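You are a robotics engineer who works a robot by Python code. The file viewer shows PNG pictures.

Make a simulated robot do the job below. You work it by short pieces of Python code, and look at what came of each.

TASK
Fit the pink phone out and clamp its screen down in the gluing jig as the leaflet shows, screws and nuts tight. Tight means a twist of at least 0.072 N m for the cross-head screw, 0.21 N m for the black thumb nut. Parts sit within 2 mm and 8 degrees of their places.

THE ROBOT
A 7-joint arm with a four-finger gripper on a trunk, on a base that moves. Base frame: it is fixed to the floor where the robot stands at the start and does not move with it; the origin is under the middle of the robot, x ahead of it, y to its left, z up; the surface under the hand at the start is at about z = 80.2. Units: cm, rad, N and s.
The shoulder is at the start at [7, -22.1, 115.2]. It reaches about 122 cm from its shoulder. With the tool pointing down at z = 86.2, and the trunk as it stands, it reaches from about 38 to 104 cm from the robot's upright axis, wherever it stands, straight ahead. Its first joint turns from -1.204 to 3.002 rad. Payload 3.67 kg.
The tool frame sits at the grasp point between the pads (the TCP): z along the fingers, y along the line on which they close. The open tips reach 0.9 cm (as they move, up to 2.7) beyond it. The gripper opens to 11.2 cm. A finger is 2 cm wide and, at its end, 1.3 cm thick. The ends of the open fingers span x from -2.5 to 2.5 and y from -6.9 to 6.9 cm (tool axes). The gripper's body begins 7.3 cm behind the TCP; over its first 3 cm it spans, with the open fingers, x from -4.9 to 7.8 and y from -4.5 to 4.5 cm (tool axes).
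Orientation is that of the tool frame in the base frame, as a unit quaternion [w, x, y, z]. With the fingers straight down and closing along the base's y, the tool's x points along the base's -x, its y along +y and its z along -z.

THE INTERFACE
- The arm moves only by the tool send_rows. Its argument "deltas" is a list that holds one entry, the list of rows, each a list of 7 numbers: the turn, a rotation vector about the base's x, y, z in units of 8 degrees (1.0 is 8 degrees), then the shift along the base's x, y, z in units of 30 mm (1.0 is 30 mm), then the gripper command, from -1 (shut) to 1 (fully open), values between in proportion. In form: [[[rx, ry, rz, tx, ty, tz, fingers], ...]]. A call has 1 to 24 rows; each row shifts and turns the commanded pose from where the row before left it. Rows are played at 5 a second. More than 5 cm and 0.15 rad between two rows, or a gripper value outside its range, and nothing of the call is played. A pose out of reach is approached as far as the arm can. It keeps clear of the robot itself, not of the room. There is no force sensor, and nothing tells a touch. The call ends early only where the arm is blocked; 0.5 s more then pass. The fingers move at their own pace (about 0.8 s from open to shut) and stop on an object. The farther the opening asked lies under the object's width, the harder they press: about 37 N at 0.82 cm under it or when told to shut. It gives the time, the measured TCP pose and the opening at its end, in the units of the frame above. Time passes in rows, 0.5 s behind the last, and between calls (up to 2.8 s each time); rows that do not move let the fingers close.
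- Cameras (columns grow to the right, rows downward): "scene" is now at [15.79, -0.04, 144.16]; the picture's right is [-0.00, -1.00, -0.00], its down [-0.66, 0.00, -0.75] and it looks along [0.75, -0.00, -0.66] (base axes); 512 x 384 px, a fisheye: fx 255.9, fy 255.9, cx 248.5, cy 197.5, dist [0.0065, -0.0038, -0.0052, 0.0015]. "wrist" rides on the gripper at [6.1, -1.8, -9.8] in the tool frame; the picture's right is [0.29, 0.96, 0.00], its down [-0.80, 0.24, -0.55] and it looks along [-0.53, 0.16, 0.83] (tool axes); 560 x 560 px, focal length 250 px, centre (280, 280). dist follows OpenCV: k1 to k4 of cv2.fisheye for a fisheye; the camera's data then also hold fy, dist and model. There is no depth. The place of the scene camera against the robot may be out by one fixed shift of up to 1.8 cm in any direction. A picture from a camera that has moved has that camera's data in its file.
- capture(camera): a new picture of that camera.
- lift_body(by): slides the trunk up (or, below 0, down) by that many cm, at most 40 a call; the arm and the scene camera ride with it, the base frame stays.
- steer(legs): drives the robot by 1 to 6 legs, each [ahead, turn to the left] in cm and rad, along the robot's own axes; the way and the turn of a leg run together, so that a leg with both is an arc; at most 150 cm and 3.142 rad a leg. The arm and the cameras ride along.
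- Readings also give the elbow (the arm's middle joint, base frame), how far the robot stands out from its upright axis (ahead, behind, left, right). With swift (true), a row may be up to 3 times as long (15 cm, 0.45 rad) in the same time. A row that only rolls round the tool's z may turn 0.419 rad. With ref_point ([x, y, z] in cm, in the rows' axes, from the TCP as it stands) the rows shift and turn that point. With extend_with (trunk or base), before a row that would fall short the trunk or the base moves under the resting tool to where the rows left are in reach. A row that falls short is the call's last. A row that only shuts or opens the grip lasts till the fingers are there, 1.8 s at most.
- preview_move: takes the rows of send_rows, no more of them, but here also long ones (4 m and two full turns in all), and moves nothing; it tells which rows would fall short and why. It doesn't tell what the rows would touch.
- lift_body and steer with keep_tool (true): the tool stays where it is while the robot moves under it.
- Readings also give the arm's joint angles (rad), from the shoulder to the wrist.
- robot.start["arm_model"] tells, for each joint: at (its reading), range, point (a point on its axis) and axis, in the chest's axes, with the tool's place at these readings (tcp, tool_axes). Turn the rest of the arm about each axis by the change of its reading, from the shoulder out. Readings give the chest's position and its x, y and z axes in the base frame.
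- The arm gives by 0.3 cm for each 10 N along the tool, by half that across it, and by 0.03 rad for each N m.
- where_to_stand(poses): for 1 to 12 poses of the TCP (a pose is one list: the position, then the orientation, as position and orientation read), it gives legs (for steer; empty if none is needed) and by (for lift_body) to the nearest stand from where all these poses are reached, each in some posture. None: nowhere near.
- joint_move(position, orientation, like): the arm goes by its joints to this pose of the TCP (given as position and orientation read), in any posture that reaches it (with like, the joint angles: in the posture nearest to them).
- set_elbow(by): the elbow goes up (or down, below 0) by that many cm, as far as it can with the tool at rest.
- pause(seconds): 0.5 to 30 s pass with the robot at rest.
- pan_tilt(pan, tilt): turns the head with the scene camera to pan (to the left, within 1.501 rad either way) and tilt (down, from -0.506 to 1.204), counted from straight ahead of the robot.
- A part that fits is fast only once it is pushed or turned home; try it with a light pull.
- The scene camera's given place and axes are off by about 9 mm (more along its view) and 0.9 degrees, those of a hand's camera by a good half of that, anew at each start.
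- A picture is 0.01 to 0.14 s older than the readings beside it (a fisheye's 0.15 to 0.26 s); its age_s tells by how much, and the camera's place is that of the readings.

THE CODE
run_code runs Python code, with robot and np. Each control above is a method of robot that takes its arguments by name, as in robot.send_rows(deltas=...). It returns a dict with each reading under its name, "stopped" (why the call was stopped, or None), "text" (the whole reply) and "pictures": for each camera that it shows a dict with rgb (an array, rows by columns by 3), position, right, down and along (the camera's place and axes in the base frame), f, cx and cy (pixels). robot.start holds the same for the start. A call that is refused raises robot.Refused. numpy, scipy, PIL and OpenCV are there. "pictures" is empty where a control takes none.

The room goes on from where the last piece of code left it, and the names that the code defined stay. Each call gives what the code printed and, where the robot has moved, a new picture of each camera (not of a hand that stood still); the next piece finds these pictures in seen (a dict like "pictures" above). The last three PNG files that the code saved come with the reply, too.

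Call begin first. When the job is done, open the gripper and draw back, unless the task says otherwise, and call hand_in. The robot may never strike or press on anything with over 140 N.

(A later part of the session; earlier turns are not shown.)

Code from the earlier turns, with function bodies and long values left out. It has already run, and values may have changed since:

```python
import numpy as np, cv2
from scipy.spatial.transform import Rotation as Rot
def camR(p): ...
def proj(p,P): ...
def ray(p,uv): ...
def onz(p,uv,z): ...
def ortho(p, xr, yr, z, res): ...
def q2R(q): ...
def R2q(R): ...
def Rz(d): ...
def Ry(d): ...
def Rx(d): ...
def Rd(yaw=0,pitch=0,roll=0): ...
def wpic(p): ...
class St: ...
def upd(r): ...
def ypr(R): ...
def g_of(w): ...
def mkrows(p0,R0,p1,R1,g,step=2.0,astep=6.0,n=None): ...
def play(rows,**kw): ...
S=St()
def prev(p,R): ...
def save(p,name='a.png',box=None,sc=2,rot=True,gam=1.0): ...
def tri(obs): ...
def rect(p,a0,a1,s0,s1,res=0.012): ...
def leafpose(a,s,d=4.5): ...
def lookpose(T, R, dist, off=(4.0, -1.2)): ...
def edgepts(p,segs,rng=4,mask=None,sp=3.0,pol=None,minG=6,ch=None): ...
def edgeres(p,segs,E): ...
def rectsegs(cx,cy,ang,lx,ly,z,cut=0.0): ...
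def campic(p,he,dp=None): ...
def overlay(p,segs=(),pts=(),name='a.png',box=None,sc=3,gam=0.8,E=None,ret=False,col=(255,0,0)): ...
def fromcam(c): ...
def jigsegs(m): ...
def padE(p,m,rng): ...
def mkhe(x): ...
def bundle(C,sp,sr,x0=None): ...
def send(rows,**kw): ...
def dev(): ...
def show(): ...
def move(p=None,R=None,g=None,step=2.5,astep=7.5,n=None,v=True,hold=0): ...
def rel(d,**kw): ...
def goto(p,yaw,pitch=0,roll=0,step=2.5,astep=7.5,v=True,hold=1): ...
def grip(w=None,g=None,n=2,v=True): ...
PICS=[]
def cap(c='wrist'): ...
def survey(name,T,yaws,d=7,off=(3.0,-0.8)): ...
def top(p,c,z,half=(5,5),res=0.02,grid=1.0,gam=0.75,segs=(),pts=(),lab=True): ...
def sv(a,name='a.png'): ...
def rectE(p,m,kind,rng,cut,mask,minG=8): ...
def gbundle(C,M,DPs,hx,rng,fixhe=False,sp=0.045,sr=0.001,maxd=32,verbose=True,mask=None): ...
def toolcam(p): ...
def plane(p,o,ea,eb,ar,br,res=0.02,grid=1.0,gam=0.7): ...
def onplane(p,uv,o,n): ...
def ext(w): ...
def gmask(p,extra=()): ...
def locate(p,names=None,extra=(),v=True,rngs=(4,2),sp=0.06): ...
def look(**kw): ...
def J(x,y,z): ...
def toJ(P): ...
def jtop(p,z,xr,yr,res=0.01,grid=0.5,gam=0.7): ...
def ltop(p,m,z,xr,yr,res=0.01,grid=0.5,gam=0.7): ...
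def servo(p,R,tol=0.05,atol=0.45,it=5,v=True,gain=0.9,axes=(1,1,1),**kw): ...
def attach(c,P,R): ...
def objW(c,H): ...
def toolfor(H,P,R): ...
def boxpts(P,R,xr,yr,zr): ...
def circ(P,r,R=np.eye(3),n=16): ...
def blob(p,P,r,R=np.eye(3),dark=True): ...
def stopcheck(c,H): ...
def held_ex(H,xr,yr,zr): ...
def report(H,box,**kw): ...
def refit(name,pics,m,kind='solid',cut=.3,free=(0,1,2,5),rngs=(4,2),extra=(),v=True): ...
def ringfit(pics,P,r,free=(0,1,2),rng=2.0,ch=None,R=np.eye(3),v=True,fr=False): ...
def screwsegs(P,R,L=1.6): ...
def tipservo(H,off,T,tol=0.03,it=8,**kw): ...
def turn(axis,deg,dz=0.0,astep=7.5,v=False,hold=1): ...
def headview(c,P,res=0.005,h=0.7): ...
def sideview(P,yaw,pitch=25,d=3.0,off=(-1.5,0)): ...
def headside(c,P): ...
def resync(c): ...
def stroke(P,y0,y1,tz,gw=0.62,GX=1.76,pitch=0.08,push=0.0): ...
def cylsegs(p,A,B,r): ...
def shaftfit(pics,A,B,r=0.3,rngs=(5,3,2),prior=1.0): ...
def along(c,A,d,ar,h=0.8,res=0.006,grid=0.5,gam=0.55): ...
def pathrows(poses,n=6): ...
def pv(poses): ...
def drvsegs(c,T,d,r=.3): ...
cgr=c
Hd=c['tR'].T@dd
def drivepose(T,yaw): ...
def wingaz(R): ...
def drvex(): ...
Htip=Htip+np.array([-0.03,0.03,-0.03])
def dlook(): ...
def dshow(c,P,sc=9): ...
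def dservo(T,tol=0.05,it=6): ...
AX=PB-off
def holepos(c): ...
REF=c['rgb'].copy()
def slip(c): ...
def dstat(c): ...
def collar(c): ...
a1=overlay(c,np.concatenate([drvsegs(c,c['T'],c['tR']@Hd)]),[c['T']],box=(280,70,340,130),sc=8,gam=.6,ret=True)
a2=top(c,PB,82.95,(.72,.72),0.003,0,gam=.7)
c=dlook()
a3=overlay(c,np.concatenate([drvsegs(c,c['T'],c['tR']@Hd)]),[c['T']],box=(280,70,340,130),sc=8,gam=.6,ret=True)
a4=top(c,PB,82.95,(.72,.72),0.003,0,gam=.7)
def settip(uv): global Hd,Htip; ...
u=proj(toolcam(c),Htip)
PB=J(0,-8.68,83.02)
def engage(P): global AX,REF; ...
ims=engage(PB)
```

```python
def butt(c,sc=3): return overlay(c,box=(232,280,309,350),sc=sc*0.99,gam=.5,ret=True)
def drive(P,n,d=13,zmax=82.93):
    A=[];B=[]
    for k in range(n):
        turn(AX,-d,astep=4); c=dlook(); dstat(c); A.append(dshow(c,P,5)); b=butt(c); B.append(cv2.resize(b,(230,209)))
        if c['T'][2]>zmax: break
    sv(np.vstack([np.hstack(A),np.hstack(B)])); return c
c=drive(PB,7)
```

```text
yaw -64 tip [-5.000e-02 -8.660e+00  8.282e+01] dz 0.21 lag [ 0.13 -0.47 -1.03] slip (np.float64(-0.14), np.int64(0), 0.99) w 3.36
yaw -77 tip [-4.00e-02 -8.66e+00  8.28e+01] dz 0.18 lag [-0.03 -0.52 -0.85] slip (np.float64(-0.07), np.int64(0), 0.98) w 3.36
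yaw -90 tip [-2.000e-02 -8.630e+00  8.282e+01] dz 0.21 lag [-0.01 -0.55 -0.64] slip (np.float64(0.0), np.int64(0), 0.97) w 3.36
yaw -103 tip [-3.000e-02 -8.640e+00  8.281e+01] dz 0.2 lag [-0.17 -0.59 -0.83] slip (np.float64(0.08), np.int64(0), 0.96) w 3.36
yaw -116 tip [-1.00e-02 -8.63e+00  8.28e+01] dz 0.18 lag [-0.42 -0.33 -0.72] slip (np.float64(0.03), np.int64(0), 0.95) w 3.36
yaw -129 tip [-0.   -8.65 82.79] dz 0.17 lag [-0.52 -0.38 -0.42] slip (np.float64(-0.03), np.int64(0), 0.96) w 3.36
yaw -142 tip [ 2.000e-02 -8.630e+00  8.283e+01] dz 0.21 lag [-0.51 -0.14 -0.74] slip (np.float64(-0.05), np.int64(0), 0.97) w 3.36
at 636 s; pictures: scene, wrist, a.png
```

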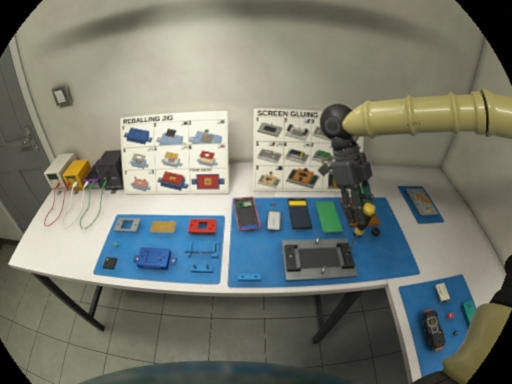

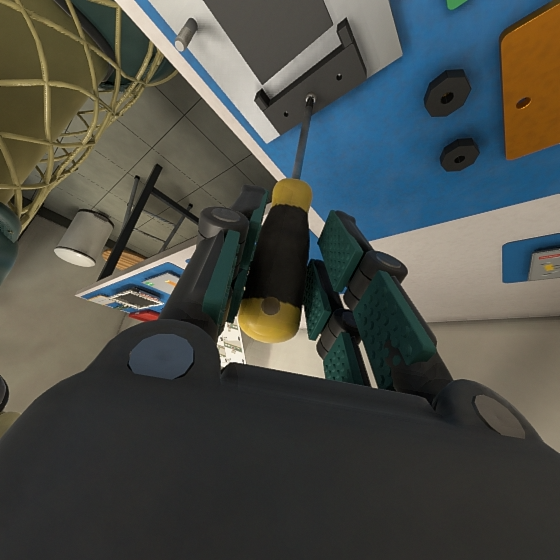

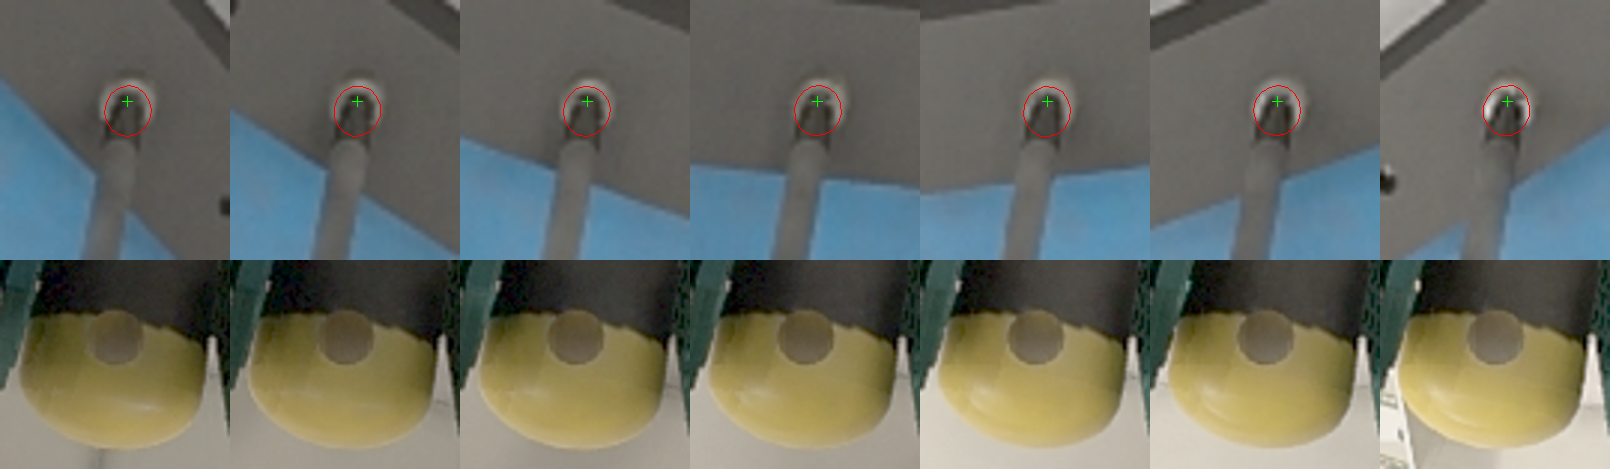

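```python
c=drive(PB,3,15)
def readcross(P,yaws=(-200,-220,-240)):
    rel([0,0,1.7],step=0.5,hold=0,v=False); out=[]
    for y in yaws:
        turn(AX,y-S.yaw,astep=7); c=dlook(); out.append(top(c,P,P[2]-0.1,(.7,.7),0.004,0,gam=.9))
    return out
sv(np.hstack(readcross(PB)),'b.png')
```

```text
yaw -157 tip [ 1.00e-02 -8.65e+00  8.28e+01] dz 0.19 lag [-0.47 -0.12 -0.46] slip (np.float64(0.25), np.int64(0), 0.98) w 3.36
yaw -172 tip [ 2.000e-02 -8.650e+00  8.281e+01] dz 0.19 lag [-0.45  0.25 -0.66] slip (np.float64(0.2), np.int64(0), 0.96) w 3.36
yaw -187 tip [ 2.00e-02 -8.65e+00  8.28e+01] dz 0.19 lag [-0.55  0.19 -0.59] slip (np.float64(0.13), np.int64(0), 0.95) w 3.36
at 644 s; pictures: scene, wrist, a.png, b.png
```

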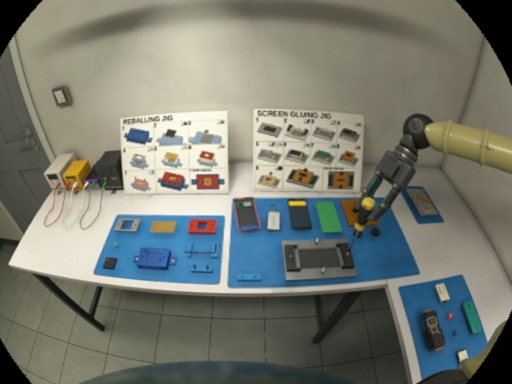

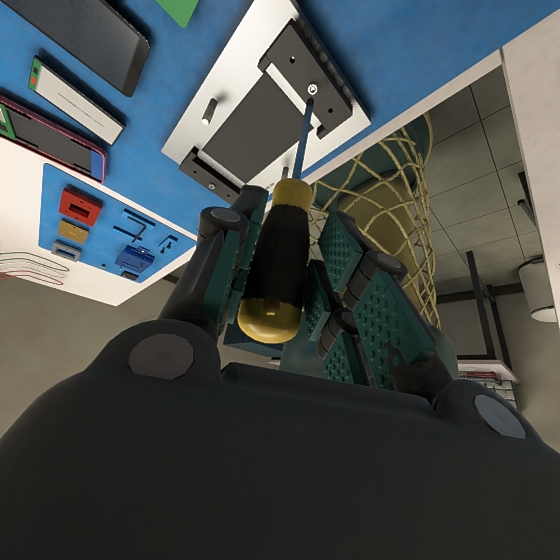

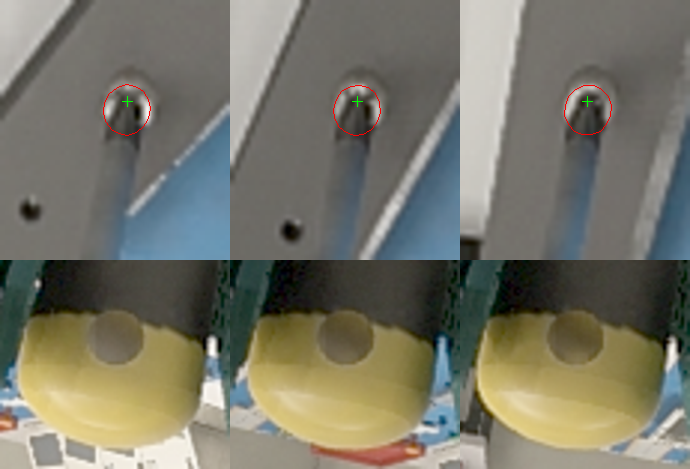

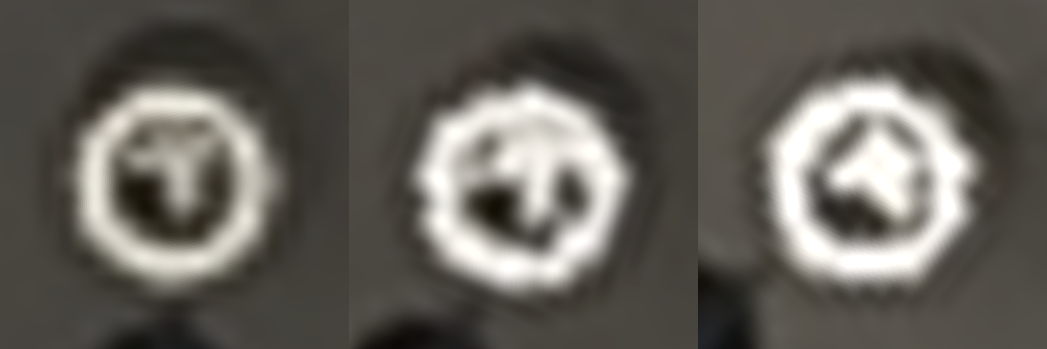

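```python
turn(AX,-97-S.yaw,astep=7)
ims=engage(PB)
def drive(P,n,d=13,zmax=82.9,ds=1.2):
    A=[];B=[]
    for k in range(n):
        turn(AX,-d,astep=4); c=dlook(); dstat(c); A.append(dshow(c,P,3.5)); b=butt(c); B.append(cv2.resize(b,(161,146)))
        s=slip(c)
        if c['T'][2]>zmax or (s[2]>0.85 and abs(s[0])>ds): print('STOP'); break
    sv(np.vstack([np.hstack(A),np.hstack(B)])); return c
c=drive(PB,11,12.3)
```

```text
tip err [-0.02  0.06 -0.9 ] true-cmd [-0.07 -0.05 -0.13]
 tip err [-0.06  0.06 -0.16] true-cmd [-0.01 -0.1  -0.11]
 tip err [-0.11 -0.11 -0.07] true-cmd [ 0.08  0.03 -0.06]
 tip err [-0.02 -0.04 -0.01] true-cmd [ 0.09  0.04 -0.06]
[-5.00e-02 -8.70e+00  8.31e+01] [ 0.02 -0.01 -0.07]
[-5.000e-02 -8.650e+00  8.293e+01] [ 0.02  0.04 -0.07]
[-5.000e-02 -8.690e+00  8.285e+01] [ 0.02 -0.    0.02]
[-5.00e-02 -8.69e+00  8.28e+01] [ 0.02 -0.    0.14]
yaw -109.3 tip [-5.000e-02 -8.680e+00  8.281e+01] dz 0.14 lag [-0.33 -0.89 -0.4 ] slip (np.float64(0.03), np.int64(0), 1.0) w 3.36
yaw -121.6 tip [-6.000e-02 -8.670e+00  8.281e+01] dz 0.13 lag [-0.65 -0.41 -0.49] slip (np.float64(-0.07), np.int64(0), 0.99) w 3.36
yaw -133.9 tip [-6.000e-02 -8.670e+00  8.279e+01] dz 0.12 lag [-0.56 -0.4  -0.2 ] slip (np.float64(-0.01), np.int64(0), 0.98) w 3.36
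yaw -146.2 tip [-8.000e-02 -8.670e+00  8.278e+01] dz 0.11 lag [-0.86 -0.4  -0.19] slip (np.float64(-0.11), np.int64(0), 0.98) w 3.36
yaw -158.5 tip [-6.000e-02 -8.650e+00  8.281e+01] dz 0.15 lag [-0.45 -0.16 -0.42] slip (np.float64(0.26), np.int64(0), 0.97) w 3.36
yaw -170.8 tip [-7.000e-02 -8.640e+00  8.282e+01] dz 0.14 lag [-0.78  0.12 -0.7 ] slip (np.float64(0.11), np.int64(0), 0.98) w 3.36
yaw -183.1 tip [-6.00e-02 -8.62e+00  8.28e+01] dz 0.13 lag [-0.28  0.15 -0.17] slip (np.float64(-0.09), np.int64(-1), 0.94) w 3.36
yaw -195.4 tip [-3.000e-02 -8.610e+00  8.281e+01] dz 0.14 lag [-0.39  0.41 -0.34] slip (np.float64(0.23), np.int64(0), 0.94) w 3.36
yaw -207.7 tip [-2.000e-02 -8.600e+00  8.282e+01] dz 0.14 lag [-0.18  0.39 -0.27] slip (np.float64(0.12), np.int64(-1), 0.91) w 3.36
yaw -220.0 tip [-1.000e-02 -8.580e+00  8.279e+01] dz 0.11 lag [-0.2   0.65 -0.23] slip (np.float64(0.07), np.int64(-3), 0.83) w 3.36
yaw -232.3 tip [ 2.000e-02 -8.580e+00  8.279e+01] dz 0.12 lag [-0.01  0.37  0.07] slip (np.float64(-0.08), np.int64(-3), 0.79) w 3.36
at 667 s; pictures: scene, wrist, a.png
```

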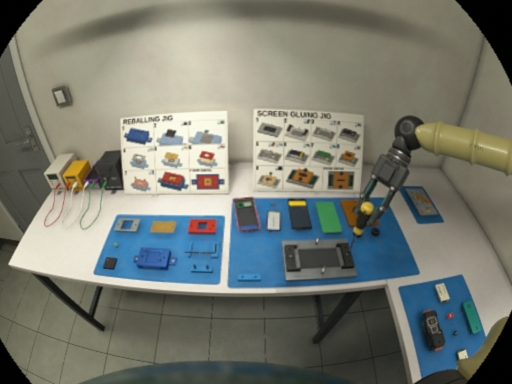

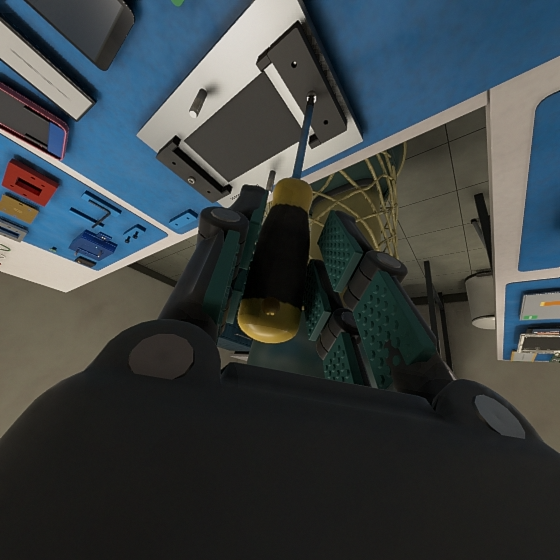

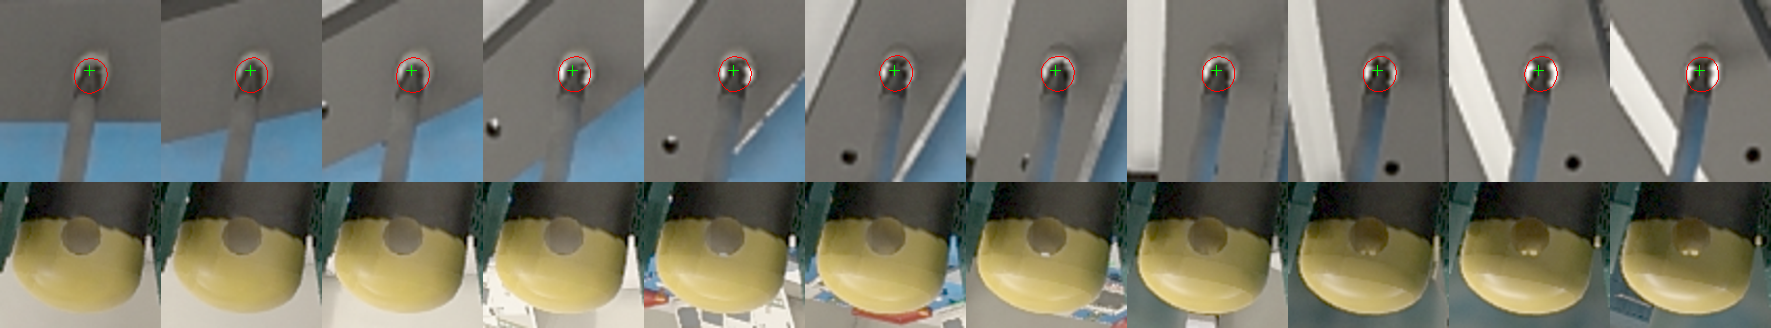

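```python
for k in range(3):
    rel([0,0,0.25],n=1,hold=1,v=False); c=dlook(); dstat(c)
rel([0,0,1.0],step=.5,hold=1,v=False); out=[]
for y in (-240,-220,-200,-185):
    turn(AX,y-S.yaw,astep=7); c=dlook(); dstat(c); out.append(top(c,PB,PB[2]-0.1,(.7,.7),0.004,0,gam=.9))
sv(np.hstack(out))
```

```text
yaw -232.3 tip [ 2.000e-02 -8.600e+00  8.281e+01] dz -0.11 lag [-0.18  0.37 -0.07] slip (np.float64(0.07), np.int64(-3), 0.79) w 3.36
yaw -232.3 tip [ 3.000e-02 -8.630e+00  8.282e+01] dz -0.35 lag [-0.17  0.35 -0.12] slip (np.float64(0.0), np.int64(-3), 0.79) w 3.36
yaw -232.3 tip [ 4.00e-02 -8.68e+00  8.33e+01] dz -0.11 lag [-0.46  0.39 -0.48] slip (np.float64(1.21), np.int64(-8), 0.78) w 3.36
yaw -240.0 tip [-2.000e-02 -8.650e+00  8.438e+01] dz -0.03 lag [-0.32  0.46 -0.77] slip (np.float64(1.18), np.int64(-8), 0.79) w 3.36
yaw -220.0 tip [ 6.00e-02 -8.55e+00  8.43e+01] dz -0.12 lag [-0.29  0.32 -0.75] slip (np.float64(0.15), np.int64(-3), 0.82) w 3.36
yaw -200.0 tip [ 1.000e-02 -8.550e+00  8.431e+01] dz -0.1 lag [-0.52  0.07 -0.73] slip (np.float64(0.58), np.int64(-1), 0.93) w 3.36
yaw -185.0 tip [ 4.000e-02 -8.650e+00  8.427e+01] dz -0.14 lag [-0.71 -0.18 -0.56] slip (np.float64(0.16), np.int64(-1), 0.95) w 3.36
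at 675 s; pictures: scene, wrist, a.png
```

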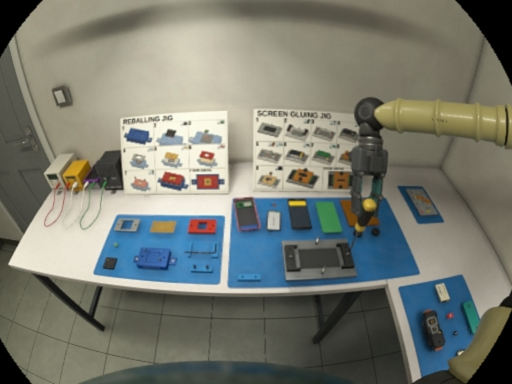

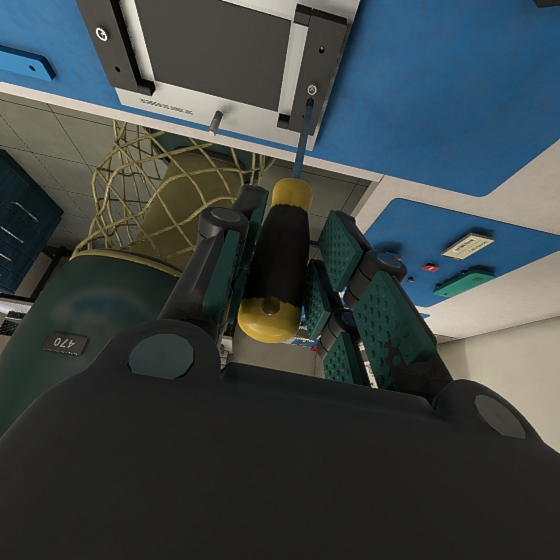

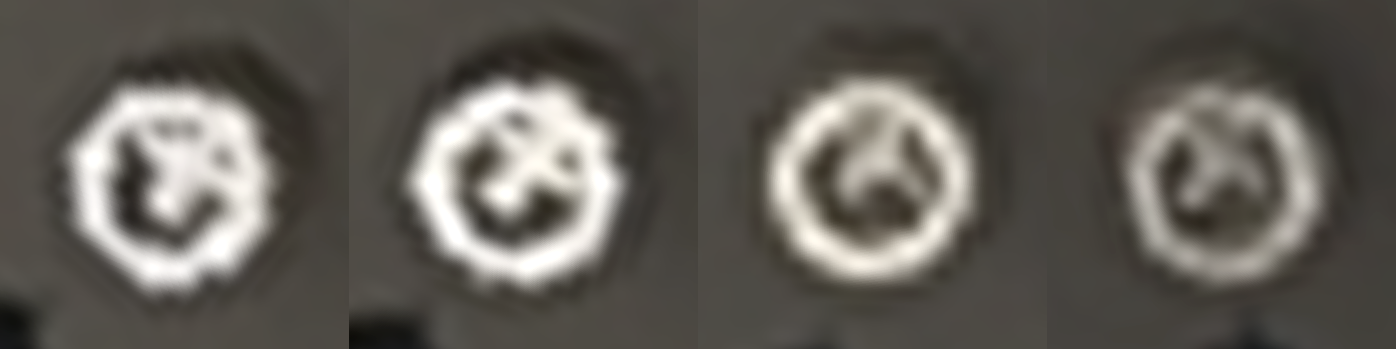

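```python
PA=J(0,8.69,83.08)
rel([0,0,3],v=False); rel(PA-PB,v=False); rel([0,0,-2.6],step=1.2,v=False); c=dlook(); print(toJ(c['T']))
AX=PA-(c['tp']-c['cp'])
out=[]
for y in (-185,-205,-225,-245):
    turn(AX,y-S.yaw,astep=7); c=dlook(); dstat(c); out.append(top(c,PA,PA[2]-0.1,(.7,.7),0.004,0,gam=.9))
out2=[top(PICS[i],PA,PA[2]-0.15,(.7,.7),0.004,0,gam=.8) for i in (207,208)]+[overlay(c,np.concatenate([drvsegs(c,c['T'],c['tR']@Hd)]),[c['T']],box=(285,75,335,125),sc=7,gam=.6,ret=True)[:349,:349]]*2
sv(np.vstack([np.hstack(out),np.hstack(out2)])); show()
```

```text
[-4.89169605e-02  8.61217583e+00  8.46963801e+01]
yaw -185.0 tip [-6.000e-02  8.590e+00  8.478e+01] dz -0.08 lag [-0.73 -0.15 -0.65] slip (np.float64(0.47), np.int64(0), 0.93) w 3.36
yaw -205.0 tip [3.000e-02 8.620e+00 8.482e+01] dz -0.05 lag [-0.82  0.1  -0.47] slip (np.float64(0.48), np.int64(-1), 0.89) w 3.36
yaw -225.0 tip [-3.000e-02  8.900e+00  8.479e+01] dz -0.08 lag [-0.38  0.34 -0.69] slip (np.float64(-0.99), np.int64(-2), 0.86) w 3.36
yaw -245.0 tip [-5.00e-02  8.85e+00  8.48e+01] dz -0.08 lag [-0.16  0.52 -0.83] slip (np.float64(1.23), np.int64(-7), 0.81) w 3.36
t 682.4 cmd [ 33.12 -79.54 102.14] [115.   31.8   0. ] dev [-0.12 -0.12 -0.07] [-0.07  0.52 -0.9 ] w 3.36 q [2.46 0.82 0.59 2.14 2.58 0.91 1.74]
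at 682 s; pictures: scene, wrist, a.png
```

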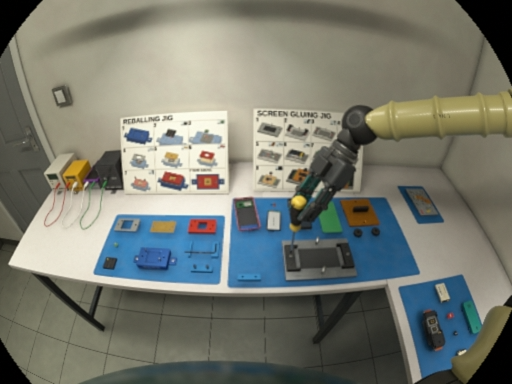

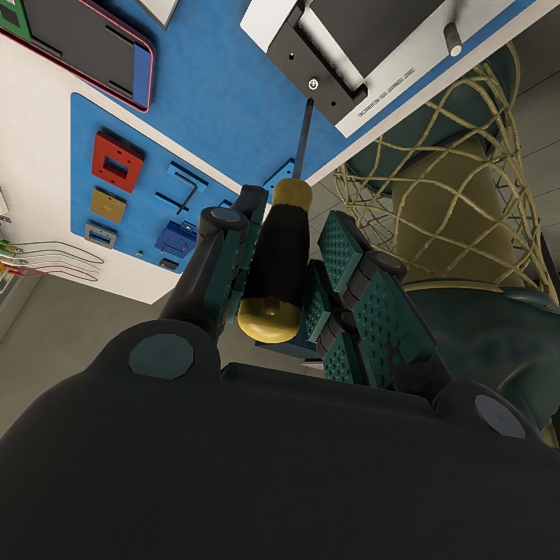

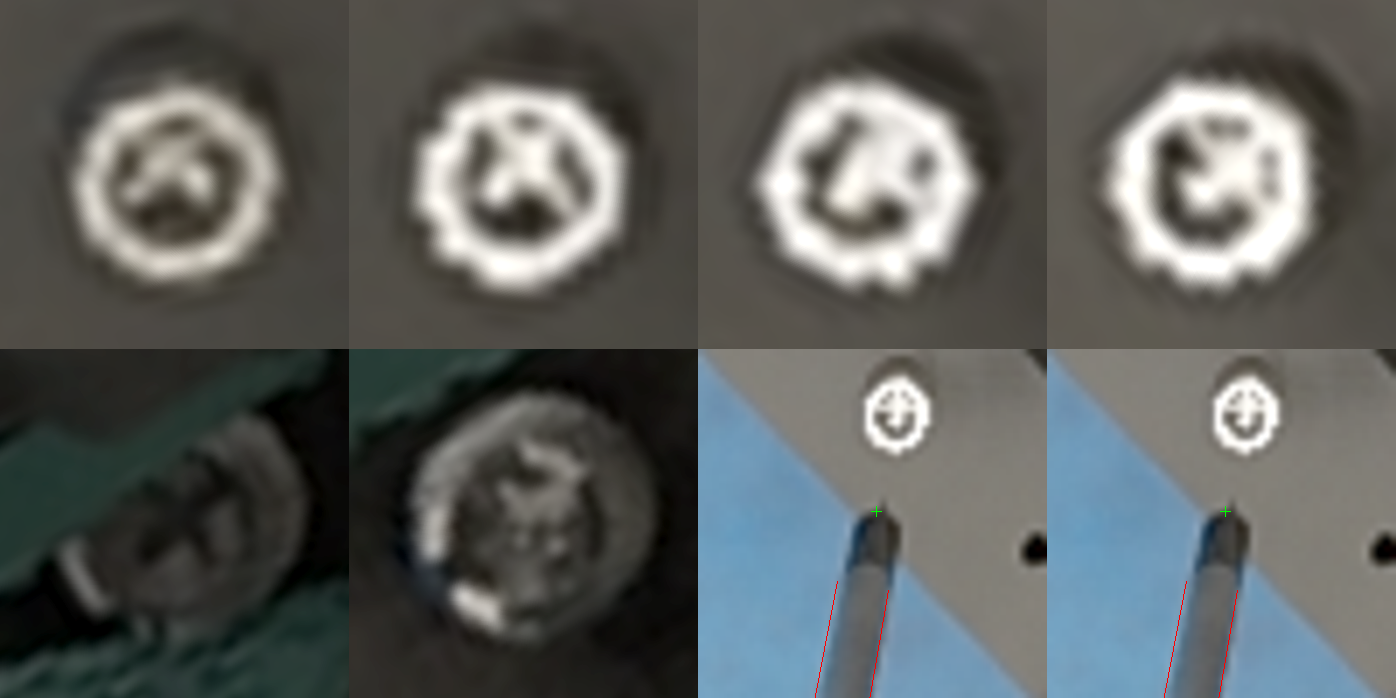

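```python
turn(AX,-54-S.yaw,astep=7)
PA=J(0,8.69,83.05)
ims=engage(PA)
def lagof(c): return Rot.from_matrix(c['tR']@c['cR'].T).as_rotvec(degrees=True)
def springback(P):
    c0=dlook(); rel([0,0,0.25],n=1,hold=1,v=False); c1=dlook(); rel([0,0,0.6],n=1,hold=1,v=False); c2=dlook()
    print('  yaw',round(S.yaw),'tip z',c0['T'][2].round(2),c1['T'][2].round(2),c2['T'][2].round(2),'spring loaded',(lagof(c0)-lagof(c2)).round(2),'unloaded',(lagof(c1)-lagof(c2)).round(2),'-> Nm',round((lagof(c1)-lagof(c2))[2]/1.72,3))
    return c2
def reseat(P,c2):
    e=np.asarray(P)-c2['T']; rel([e[0]*.7,e[1]*.7,-0.85],n=4,hold=1,v=False); c=dlook(); print('  reseat tip',toJ(c['T']).round(2),'dz',((c['tp']-c['cp'])-(c2['tp']-c2['cp']))[2].round(2)); return c
for k in range(4):
    for j in range(3): turn(AX,-15,astep=4,hold=0)
    send([[0,0,0,0,0,0,S.g]])
    c2=springback(PA)
    if (lagof(PICS[-2])-lagof(c2))[2]>0.2 or k==3: break
    c=reseat(PA,c2)
```

```text
tip err [-0.16 -0.11 -1.49] true-cmd [-0.07  0.17 -0.09]
 tip err [-0.05  0.07 -0.24] true-cmd [-0.05  0.08 -0.07]
 tip err [ 0.05 -0.01 -0.12] true-cmd [-0.1   0.11  0.02]
 tip err [-0.07  0.01  0.09] true-cmd [-0.02  0.09 -0.1 ]
 tip err [ 0.05  0.07 -0.04] true-cmd [-0.08  0.02 -0.05]
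 tip err [-0.01 -0.06  0.07] true-cmd [-0.06  0.09 -0.12]
 tip err [-0.07  0.04 -0.04] true-cmd [ 0.01  0.04 -0.07]
[ 0.    8.69 83.15] [-0.06  0.08 -0.09]
[-4.000e-02  8.690e+00  8.295e+01] [-0.11  0.08 -0.12]
[-6.000e-02  8.690e+00  8.293e+01] [-0.13  0.08  0.03]
[-4.000e-02  8.680e+00  8.289e+01] [-0.11  0.07  0.16]
  yaw -99 tip z 82.9 82.91 83.53 spring loaded [-0.17  0.47  0.04] unloaded [-0.03  0.14 -0.  ] -> Nm -0.002
  reseat tip [-5.000e-02  8.720e+00  8.289e+01] dz 0.22
  yaw -144 tip z 82.89 82.93 83.58 spring loaded [-0.17  0.02  0.08] unloaded [ 0.18 -0.04 -0.01] -> Nm -0.006
  reseat tip [-5.00e-02  8.73e+00  8.29e+01] dz 0.16
  yaw -189 tip z 82.88 82.91 83.56 spring loaded [ 0.53  0.02 -0.15] unloaded [ 0.61 -0.17 -0.13] -> Nm -0.074
  reseat tip [-0.17  8.61 83.18] dz 0.46
  yaw -234 tip z 82.86 82.89 83.52 spring loaded [ 0.22 -0.03  0.01] unloaded [ 0.11 -0.06 -0.03] -> Nm -0.018
at 721 s; pictures: scene, wrist
```

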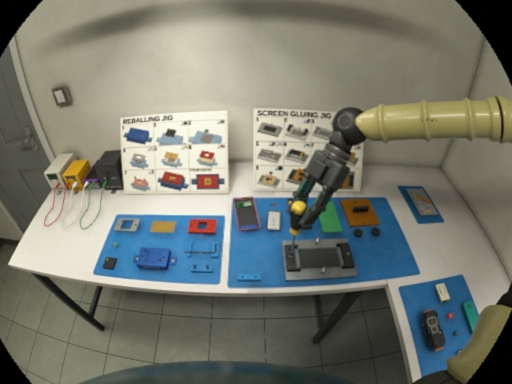

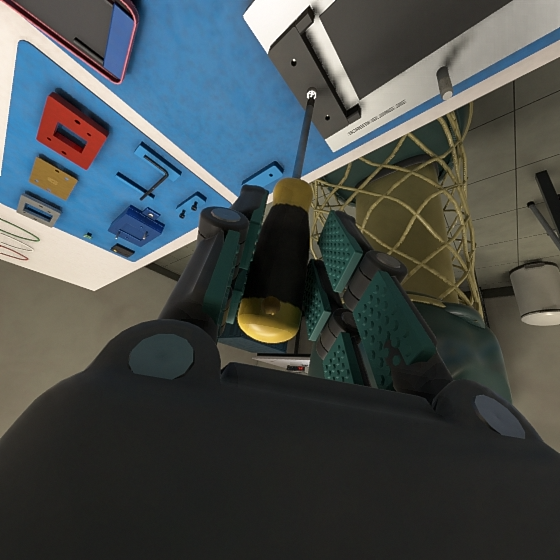

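```python
rel([0,0,0.6],n=1,v=False); turn(AX,-54-S.yaw,astep=7)
def drive2(P,n,d=30,lim=0.17):
    for k in range(n):
        ims=engage2(P)
        turn(AX,-d,astep=4)
        c2=springback(P); tq=(lagof(PICS[-2])-lagof(c2))[2]
        if tq>lim: print('resists'); break
    return c2
def engage2(P):
    global AX
    import io,contextlib
    with contextlib.redirect_stdout(io.StringIO()): c=dservo(P+[0,0,0.25],tol=0.06)
    z0=(c['tp']-c['cp'])[2]; AX=P-(c['tp']-c['cp'])
    rel([0,0,P[2]-0.42-c['T'][2]],n=4,hold=1,v=False); c=dlook(); print(' in: tip',toJ(c['T']).round(2),'press',round((c['tp']-c['cp'])[2]-z0,2))
c2=drive2(J(0,8.69,83.01),6)
```

```text
in: tip [-6.000e-02  8.650e+00  8.292e+01] press 0.33
  yaw -84 tip z 82.87 82.88 83.5 spring loaded [-0.24  0.23 -0.08] unloaded [-0.08  0.52 -0.1 ] -> Nm -0.056
 in: tip [-6.000e-02  8.660e+00  8.287e+01] press 0.28
  yaw -114 tip z 82.87 82.86 83.41 spring loaded [-0.16  0.39  0.11] unloaded [0.22 0.33 0.09] -> Nm 0.055
 in: tip [-8.000e-02  8.700e+00  8.286e+01] press 0.27
  yaw -144 tip z 82.9 82.87 83.47 spring loaded [-0.05  0.28  0.54] unloaded [0.13 0.21 0.04] -> Nm 0.025
 in: tip [-6.000e-02  8.740e+00  8.288e+01] press 0.29
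  yaw -174 tip z 82.84 82.91 83.53 spring loaded [0.09 0.03 0.1 ] unloaded [0.06 0.1  0.02] -> Nm 0.009
 in: tip [-6.000e-02  8.760e+00  8.284e+01] press 0.25
  yaw -204 tip z 82.85 82.85 83.54 spring loaded [ 0.75 -0.07 -0.05] unloaded [ 0.61 -0.12 -0.13] -> Nm -0.073
 in: tip [-1.000e-02  8.780e+00  8.285e+01] press 0.25
  yaw -234 tip z 82.86 82.89 83.53 spring loaded [0.46 0.25 0.05] unloaded [ 0.42  0.01 -0.  ] -> Nm -0.002
at 760 s; pictures: scene, wrist
```

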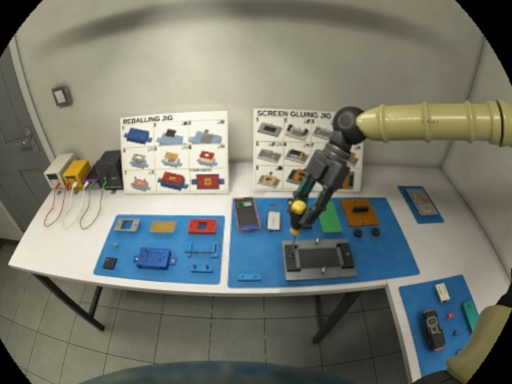

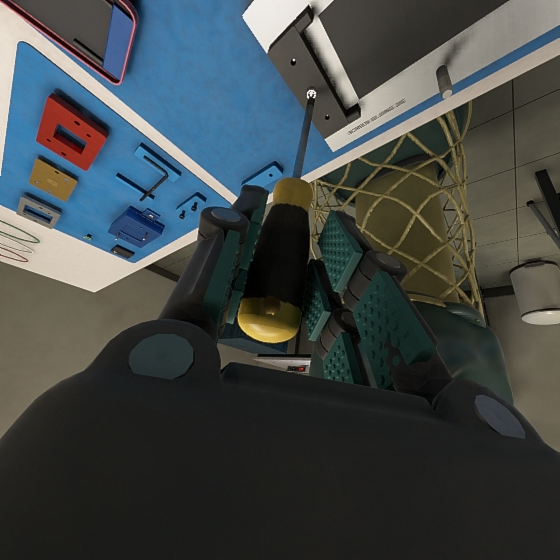

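```python
rel([0,0,1.0],step=.5,hold=1,v=False); out=[]; PA=J(0,8.69,83.0)
for y in (-240,-220,-200,-185):
    turn(AX,y-S.yaw,astep=7); c=dlook(); out.append(top(c,PA,PA[2]-0.1,(.7,.7),0.004,0,gam=.9))
sv(np.hstack(out))
n=len(PICS); L_=[p for p in PICS[n-60:] if 'T' in p and p['T'][2]<82.93]
print([(p['id'],round(ypr(p['cR'])[0]),p['T'][2].round(2),lagof(p)[2].round(2)) for p in L_])
sv(np.vstack([np.hstack([cv2.resize(butt(p),(161,146)) for p in L_[-18:][i:i+9]]) for i in (0,9)]+[np.hstack([dshow(p,PA,3.5) for p in L_[-18:][i:i+9]]) for i in (0,9)]),'b.png')
```

```text
[(307, -54, np.float64(82.93), np.float64(-0.53)), (308, -54, np.float64(82.89), np.float64(-0.47)), (309, -99, np.float64(82.9), np.float64(-0.55)), (310, -99, np.float64(82.91), np.float64(-0.6)), (312, -99, np.float64(82.89), np.float64(-0.68)), (313, -144, np.float64(82.89), np.float64(-0.77)), (316, -144, np.float64(82.9), np.float64(-0.82)), (317, 171, np.float64(82.88), np.float64(-0.99)), (318, 171, np.float64(82.91), np.float64(-0.97)), (321, 126, np.float64(82.86), np.float64(-0.73)), (322, 126, np.float64(82.89), np.float64(-0.77)), (327, -54, np.float64(82.92), np.float64(-0.95)), (328, -84, np.float64(82.87), np.float64(-1.0)), (329, -84, np.float64(82.88), np.float64(-1.02)), (333, -84, np.float64(82.87), np.float64(-0.98)), (334, -114, np.float64(82.87), np.float64(-0.79)), (335, -114, np.float64(82.86), np.float64(-0.81)), (339, -114, np.float64(82.86), np.float64(-0.85)), (340, -144, np.float64(82.9), np.float64(-0.46)), (341, -144, np.float64(82.87), np.float64(-0.96)), (345, -144, np.float64(82.88), np.float64(-0.94)), (346, -174, np.float64(82.84), np.float64(-0.74)), (347, -174, np.float64(82.91), np.float64(-0.82)), (352, -174, np.float64(82.84), np.float64(-0.79)), (353, 156, np.float64(82.85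), np.float64(-0.75)), (354, 156, np.float64(82.85), np.float64(-0.83)), (358, 156, np.float64(82.85), np.float64(-0.71)), (359, 126, np.float64(82.86), np.float64(-0.95)), (360, 126, np.float64(82.89), np.float64(-1.01))]
at 765 s; pictures: scene, wrist, a.png, b.png
```

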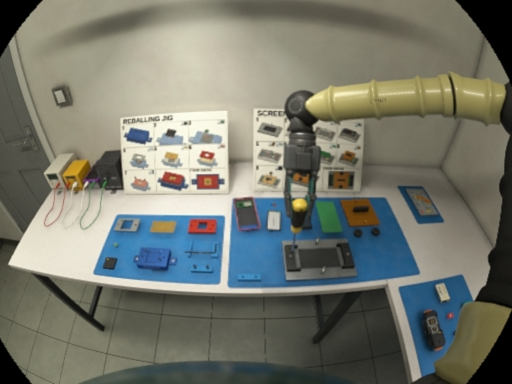

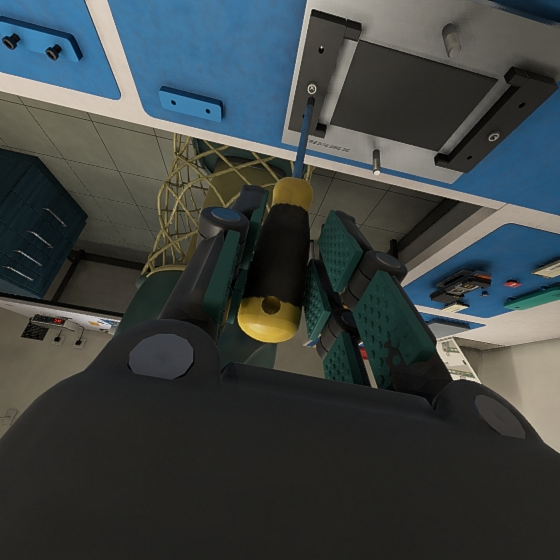

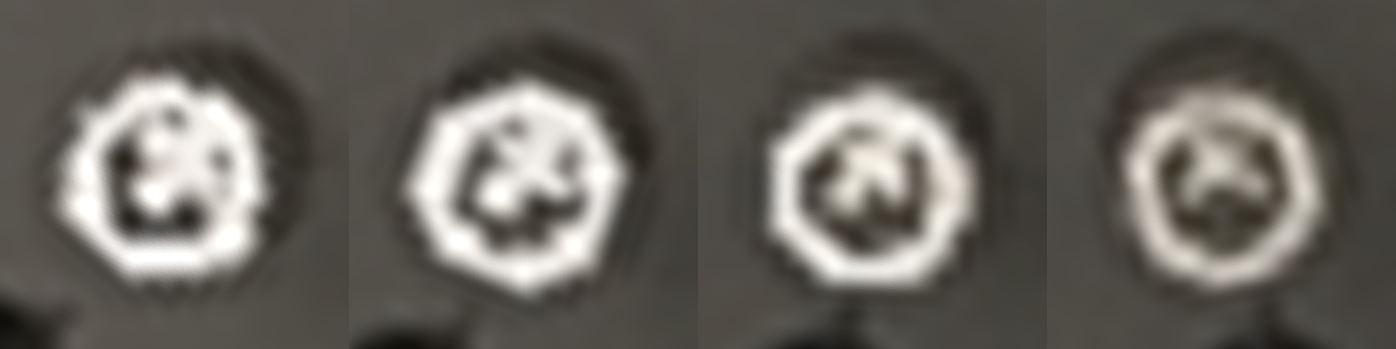

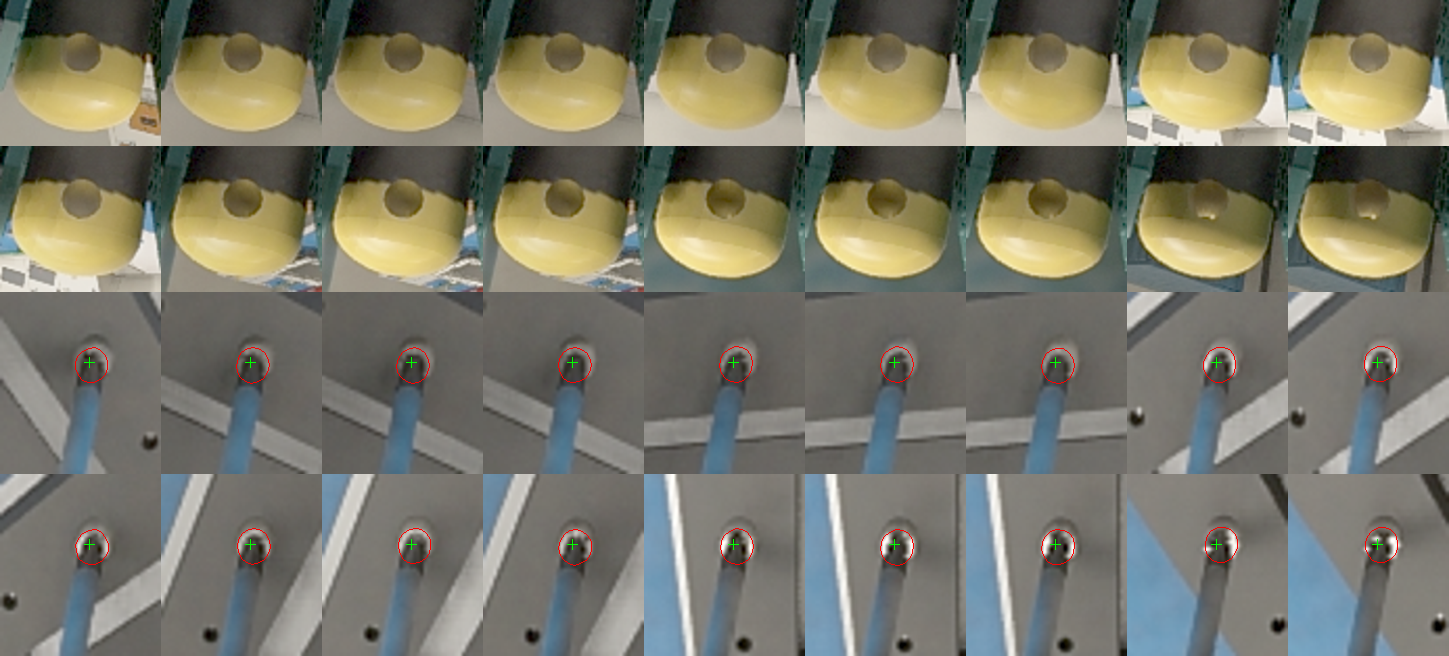

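```python
def stroke135(P,y0,n=9,d=15):
    turn(AX,y0-S.yaw,astep=7); engage2(P); global REF; REF=PICS[-1]['rgb'].copy()
    c=drive(P,n,d,zmax=P[2]-0.02,ds=1.5)
    for k in range(3):
        rel([0,0,0.25],n=1,hold=1,v=False); c=dlook(); print('  lift',c['T'][2].round(2),(c['tp']-c['cp'])[2].round(2),lagof(c).round(2))
    rel([0,0,1.0],step=.5,hold=0,v=False); out=[]
    for y in (-220,-205,-185):
        turn(AX,y-S.yaw,astep=7); c=dlook(); out.append(top(c,P,P[2]-0.1,(.7,.7),0.004,0,gam=.9))
    sv(np.hstack(out),'b.png')
stroke135(PA,-54)
```

```text
in: tip [-3.000e-02  8.610e+00  8.284e+01] press 0.24
yaw -69.0 tip [-5.000e-02  8.670e+00  8.286e+01] dz 0.14 lag [-0.22 -0.56 -1.  ] slip (np.float64(0.08), np.int64(0), 0.99) w 3.36
yaw -84.0 tip [-7.000e-02  8.710e+00  8.286e+01] dz 0.13 lag [-0.26 -0.77 -0.85] slip (np.float64(0.11), np.int64(0), 0.98) w 3.36
yaw -99.0 tip [-7.000e-02  8.740e+00  8.285e+01] dz 0.14 lag [-0.34 -0.63 -0.55] slip (np.float64(0.12), np.int64(0), 0.97) w 3.36
yaw -114.0 tip [-5.000e-02  8.760e+00  8.286e+01] dz 0.14 lag [-0.42 -0.69 -0.64] slip (np.float64(0.05), np.int64(-1), 0.94) w 3.36
yaw -129.0 tip [-3.000e-02  8.760e+00  8.284e+01] dz 0.13 lag [-0.36 -0.56 -0.57] slip (np.float64(0.46), np.int64(-1), 0.89) w 3.36
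yaw -144.0 tip [-3.000e-02  8.760e+00  8.284e+01] dz 0.12 lag [-0.58 -0.37 -0.74] slip (np.float64(0.52), np.int64(-1), 0.92) w 3.36
yaw -159.0 tip [-1.000e-02  8.760e+00  8.283e+01] dz 0.11 lag [-0.53  0.05 -0.69] slip (np.float64(0.46), np.int64(0), 0.93) w 3.36
yaw -174.0 tip [-0.    8.77 82.84] dz 0.12 lag [-0.39  0.09 -0.35] slip (np.float64(0.55), np.int64(0), 0.92) w 3.36
yaw -189.0 tip [3.000e-02 8.760e+00 8.288e+01] dz 0.17 lag [-0.29  0.03 -0.59] slip (np.float64(0.62), np.int64(0), 0.89) w 3.36
  lift 82.87 -0.09 [-0.32  0.03 -0.55]
  lift 83.16 -0.04 [-0.75 -0.22 -0.7 ]
  lift 83.4 -0.05 [-0.82 -0.13 -0.72]
at 792 s; pictures: scene, wrist, a.png, b.png
```

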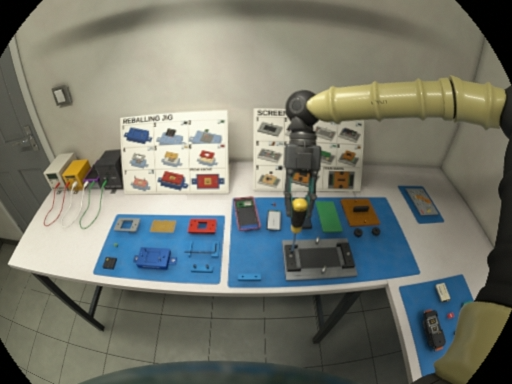

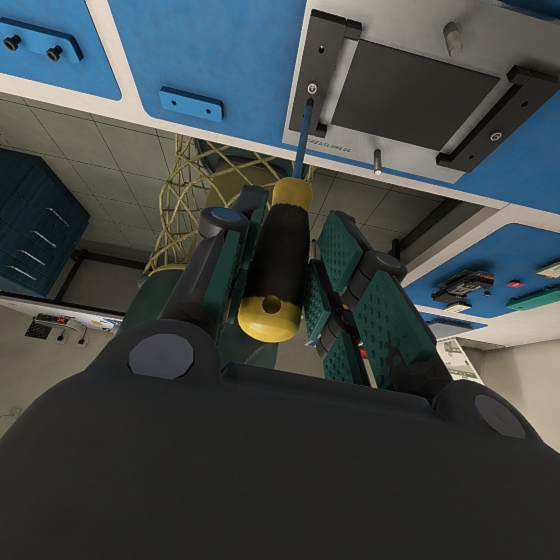

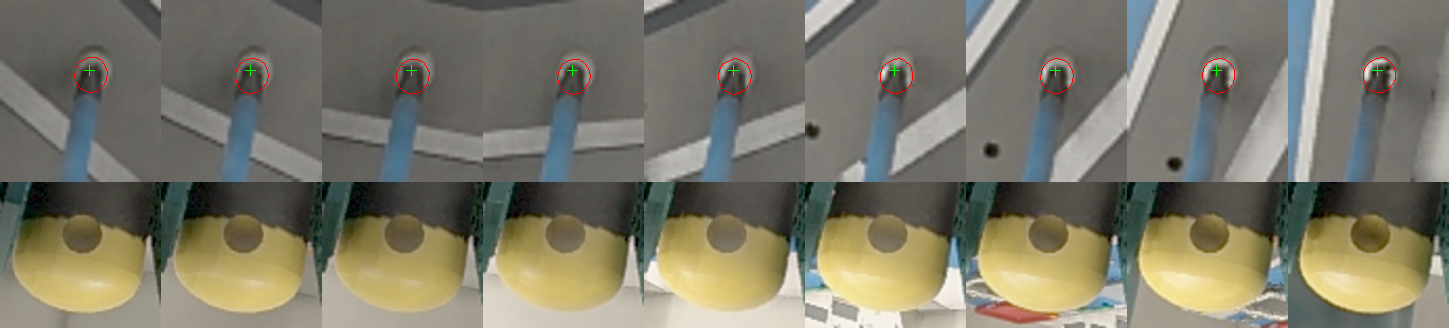

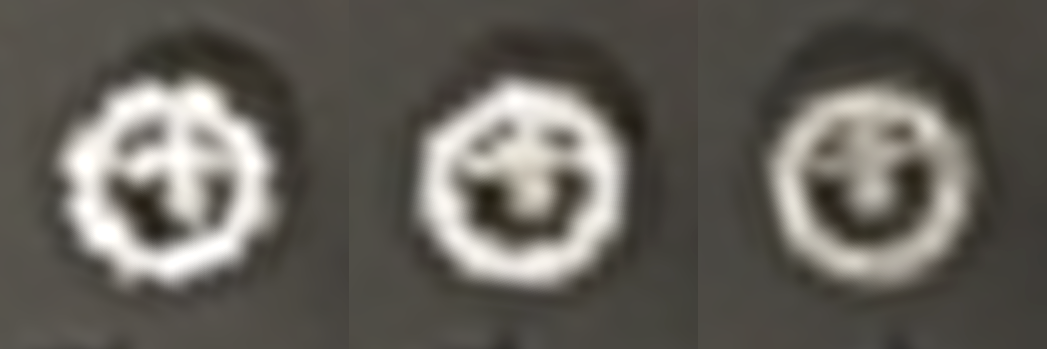

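```python
stroke135(PA,-99)
```

```text
in: tip [-5.000e-02  8.730e+00  8.292e+01] press 0.34
yaw -114.0 tip [-7.000e-02  8.730e+00  8.293e+01] dz 0.31 lag [-0.35 -0.66 -0.6 ] slip (np.float64(-0.15), np.int64(0), 0.99) w 3.36
yaw -129.0 tip [-8.000e-02  8.730e+00  8.295e+01] dz 0.31 lag [-0.67 -0.2  -0.52] slip (np.float64(-0.08), np.int64(0), 0.95) w 3.36
yaw -144.0 tip [-6.000e-02  8.760e+00  8.297e+01] dz 0.34 lag [-0.6  -0.39 -0.94] slip (np.float64(-0.03), np.int64(0), 0.97) w 3.36
yaw -159.0 tip [-7.000e-02  8.760e+00  8.295e+01] dz 0.32 lag [-0.43 -0.08 -0.8 ] slip (np.float64(0.0), np.int64(0), 0.98) w 3.36
yaw -174.0 tip [-5.000e-02  8.790e+00  8.297e+01] dz 0.33 lag [-0.5   0.21 -0.52] slip (np.float64(-0.01), np.int64(0), 0.97) w 3.36
yaw -189.0 tip [-5.000e-02  8.800e+00  8.288e+01] dz 0.25 lag [-0.22  0.1  -0.93] slip (np.float64(-0.1), np.int64(0), 0.95) w 3.36
yaw -204.0 tip [-4.000e-02  8.830e+00  8.285e+01] dz 0.23 lag [-0.04  0.07 -0.24] slip (np.float64(-0.21), np.int64(0), 0.91) w 3.36
yaw -219.0 tip [-2.000e-02  8.830e+00  8.285e+01] dz 0.22 lag [-0.09  0.42 -0.3 ] slip (np.float64(-0.87), np.int64(-2), 0.86) w 3.36
yaw -234.0 tip [1.000e-02 8.860e+00 8.285e+01] dz 0.22 lag [0.07 0.28 0.03] slip (np.int64(-10), np.int64(2), 0.79) w 3.36
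  lift 82.85 -0.03 [ 0.03  0.28 -0.34]
  lift 82.86 -0.26 [-0.15  0.34 -0.42]
  lift 83.3 -0.08 [-0.47  0.5  -0.66]
at 816 s; pictures: scene, wrist, a.png, b.png
```

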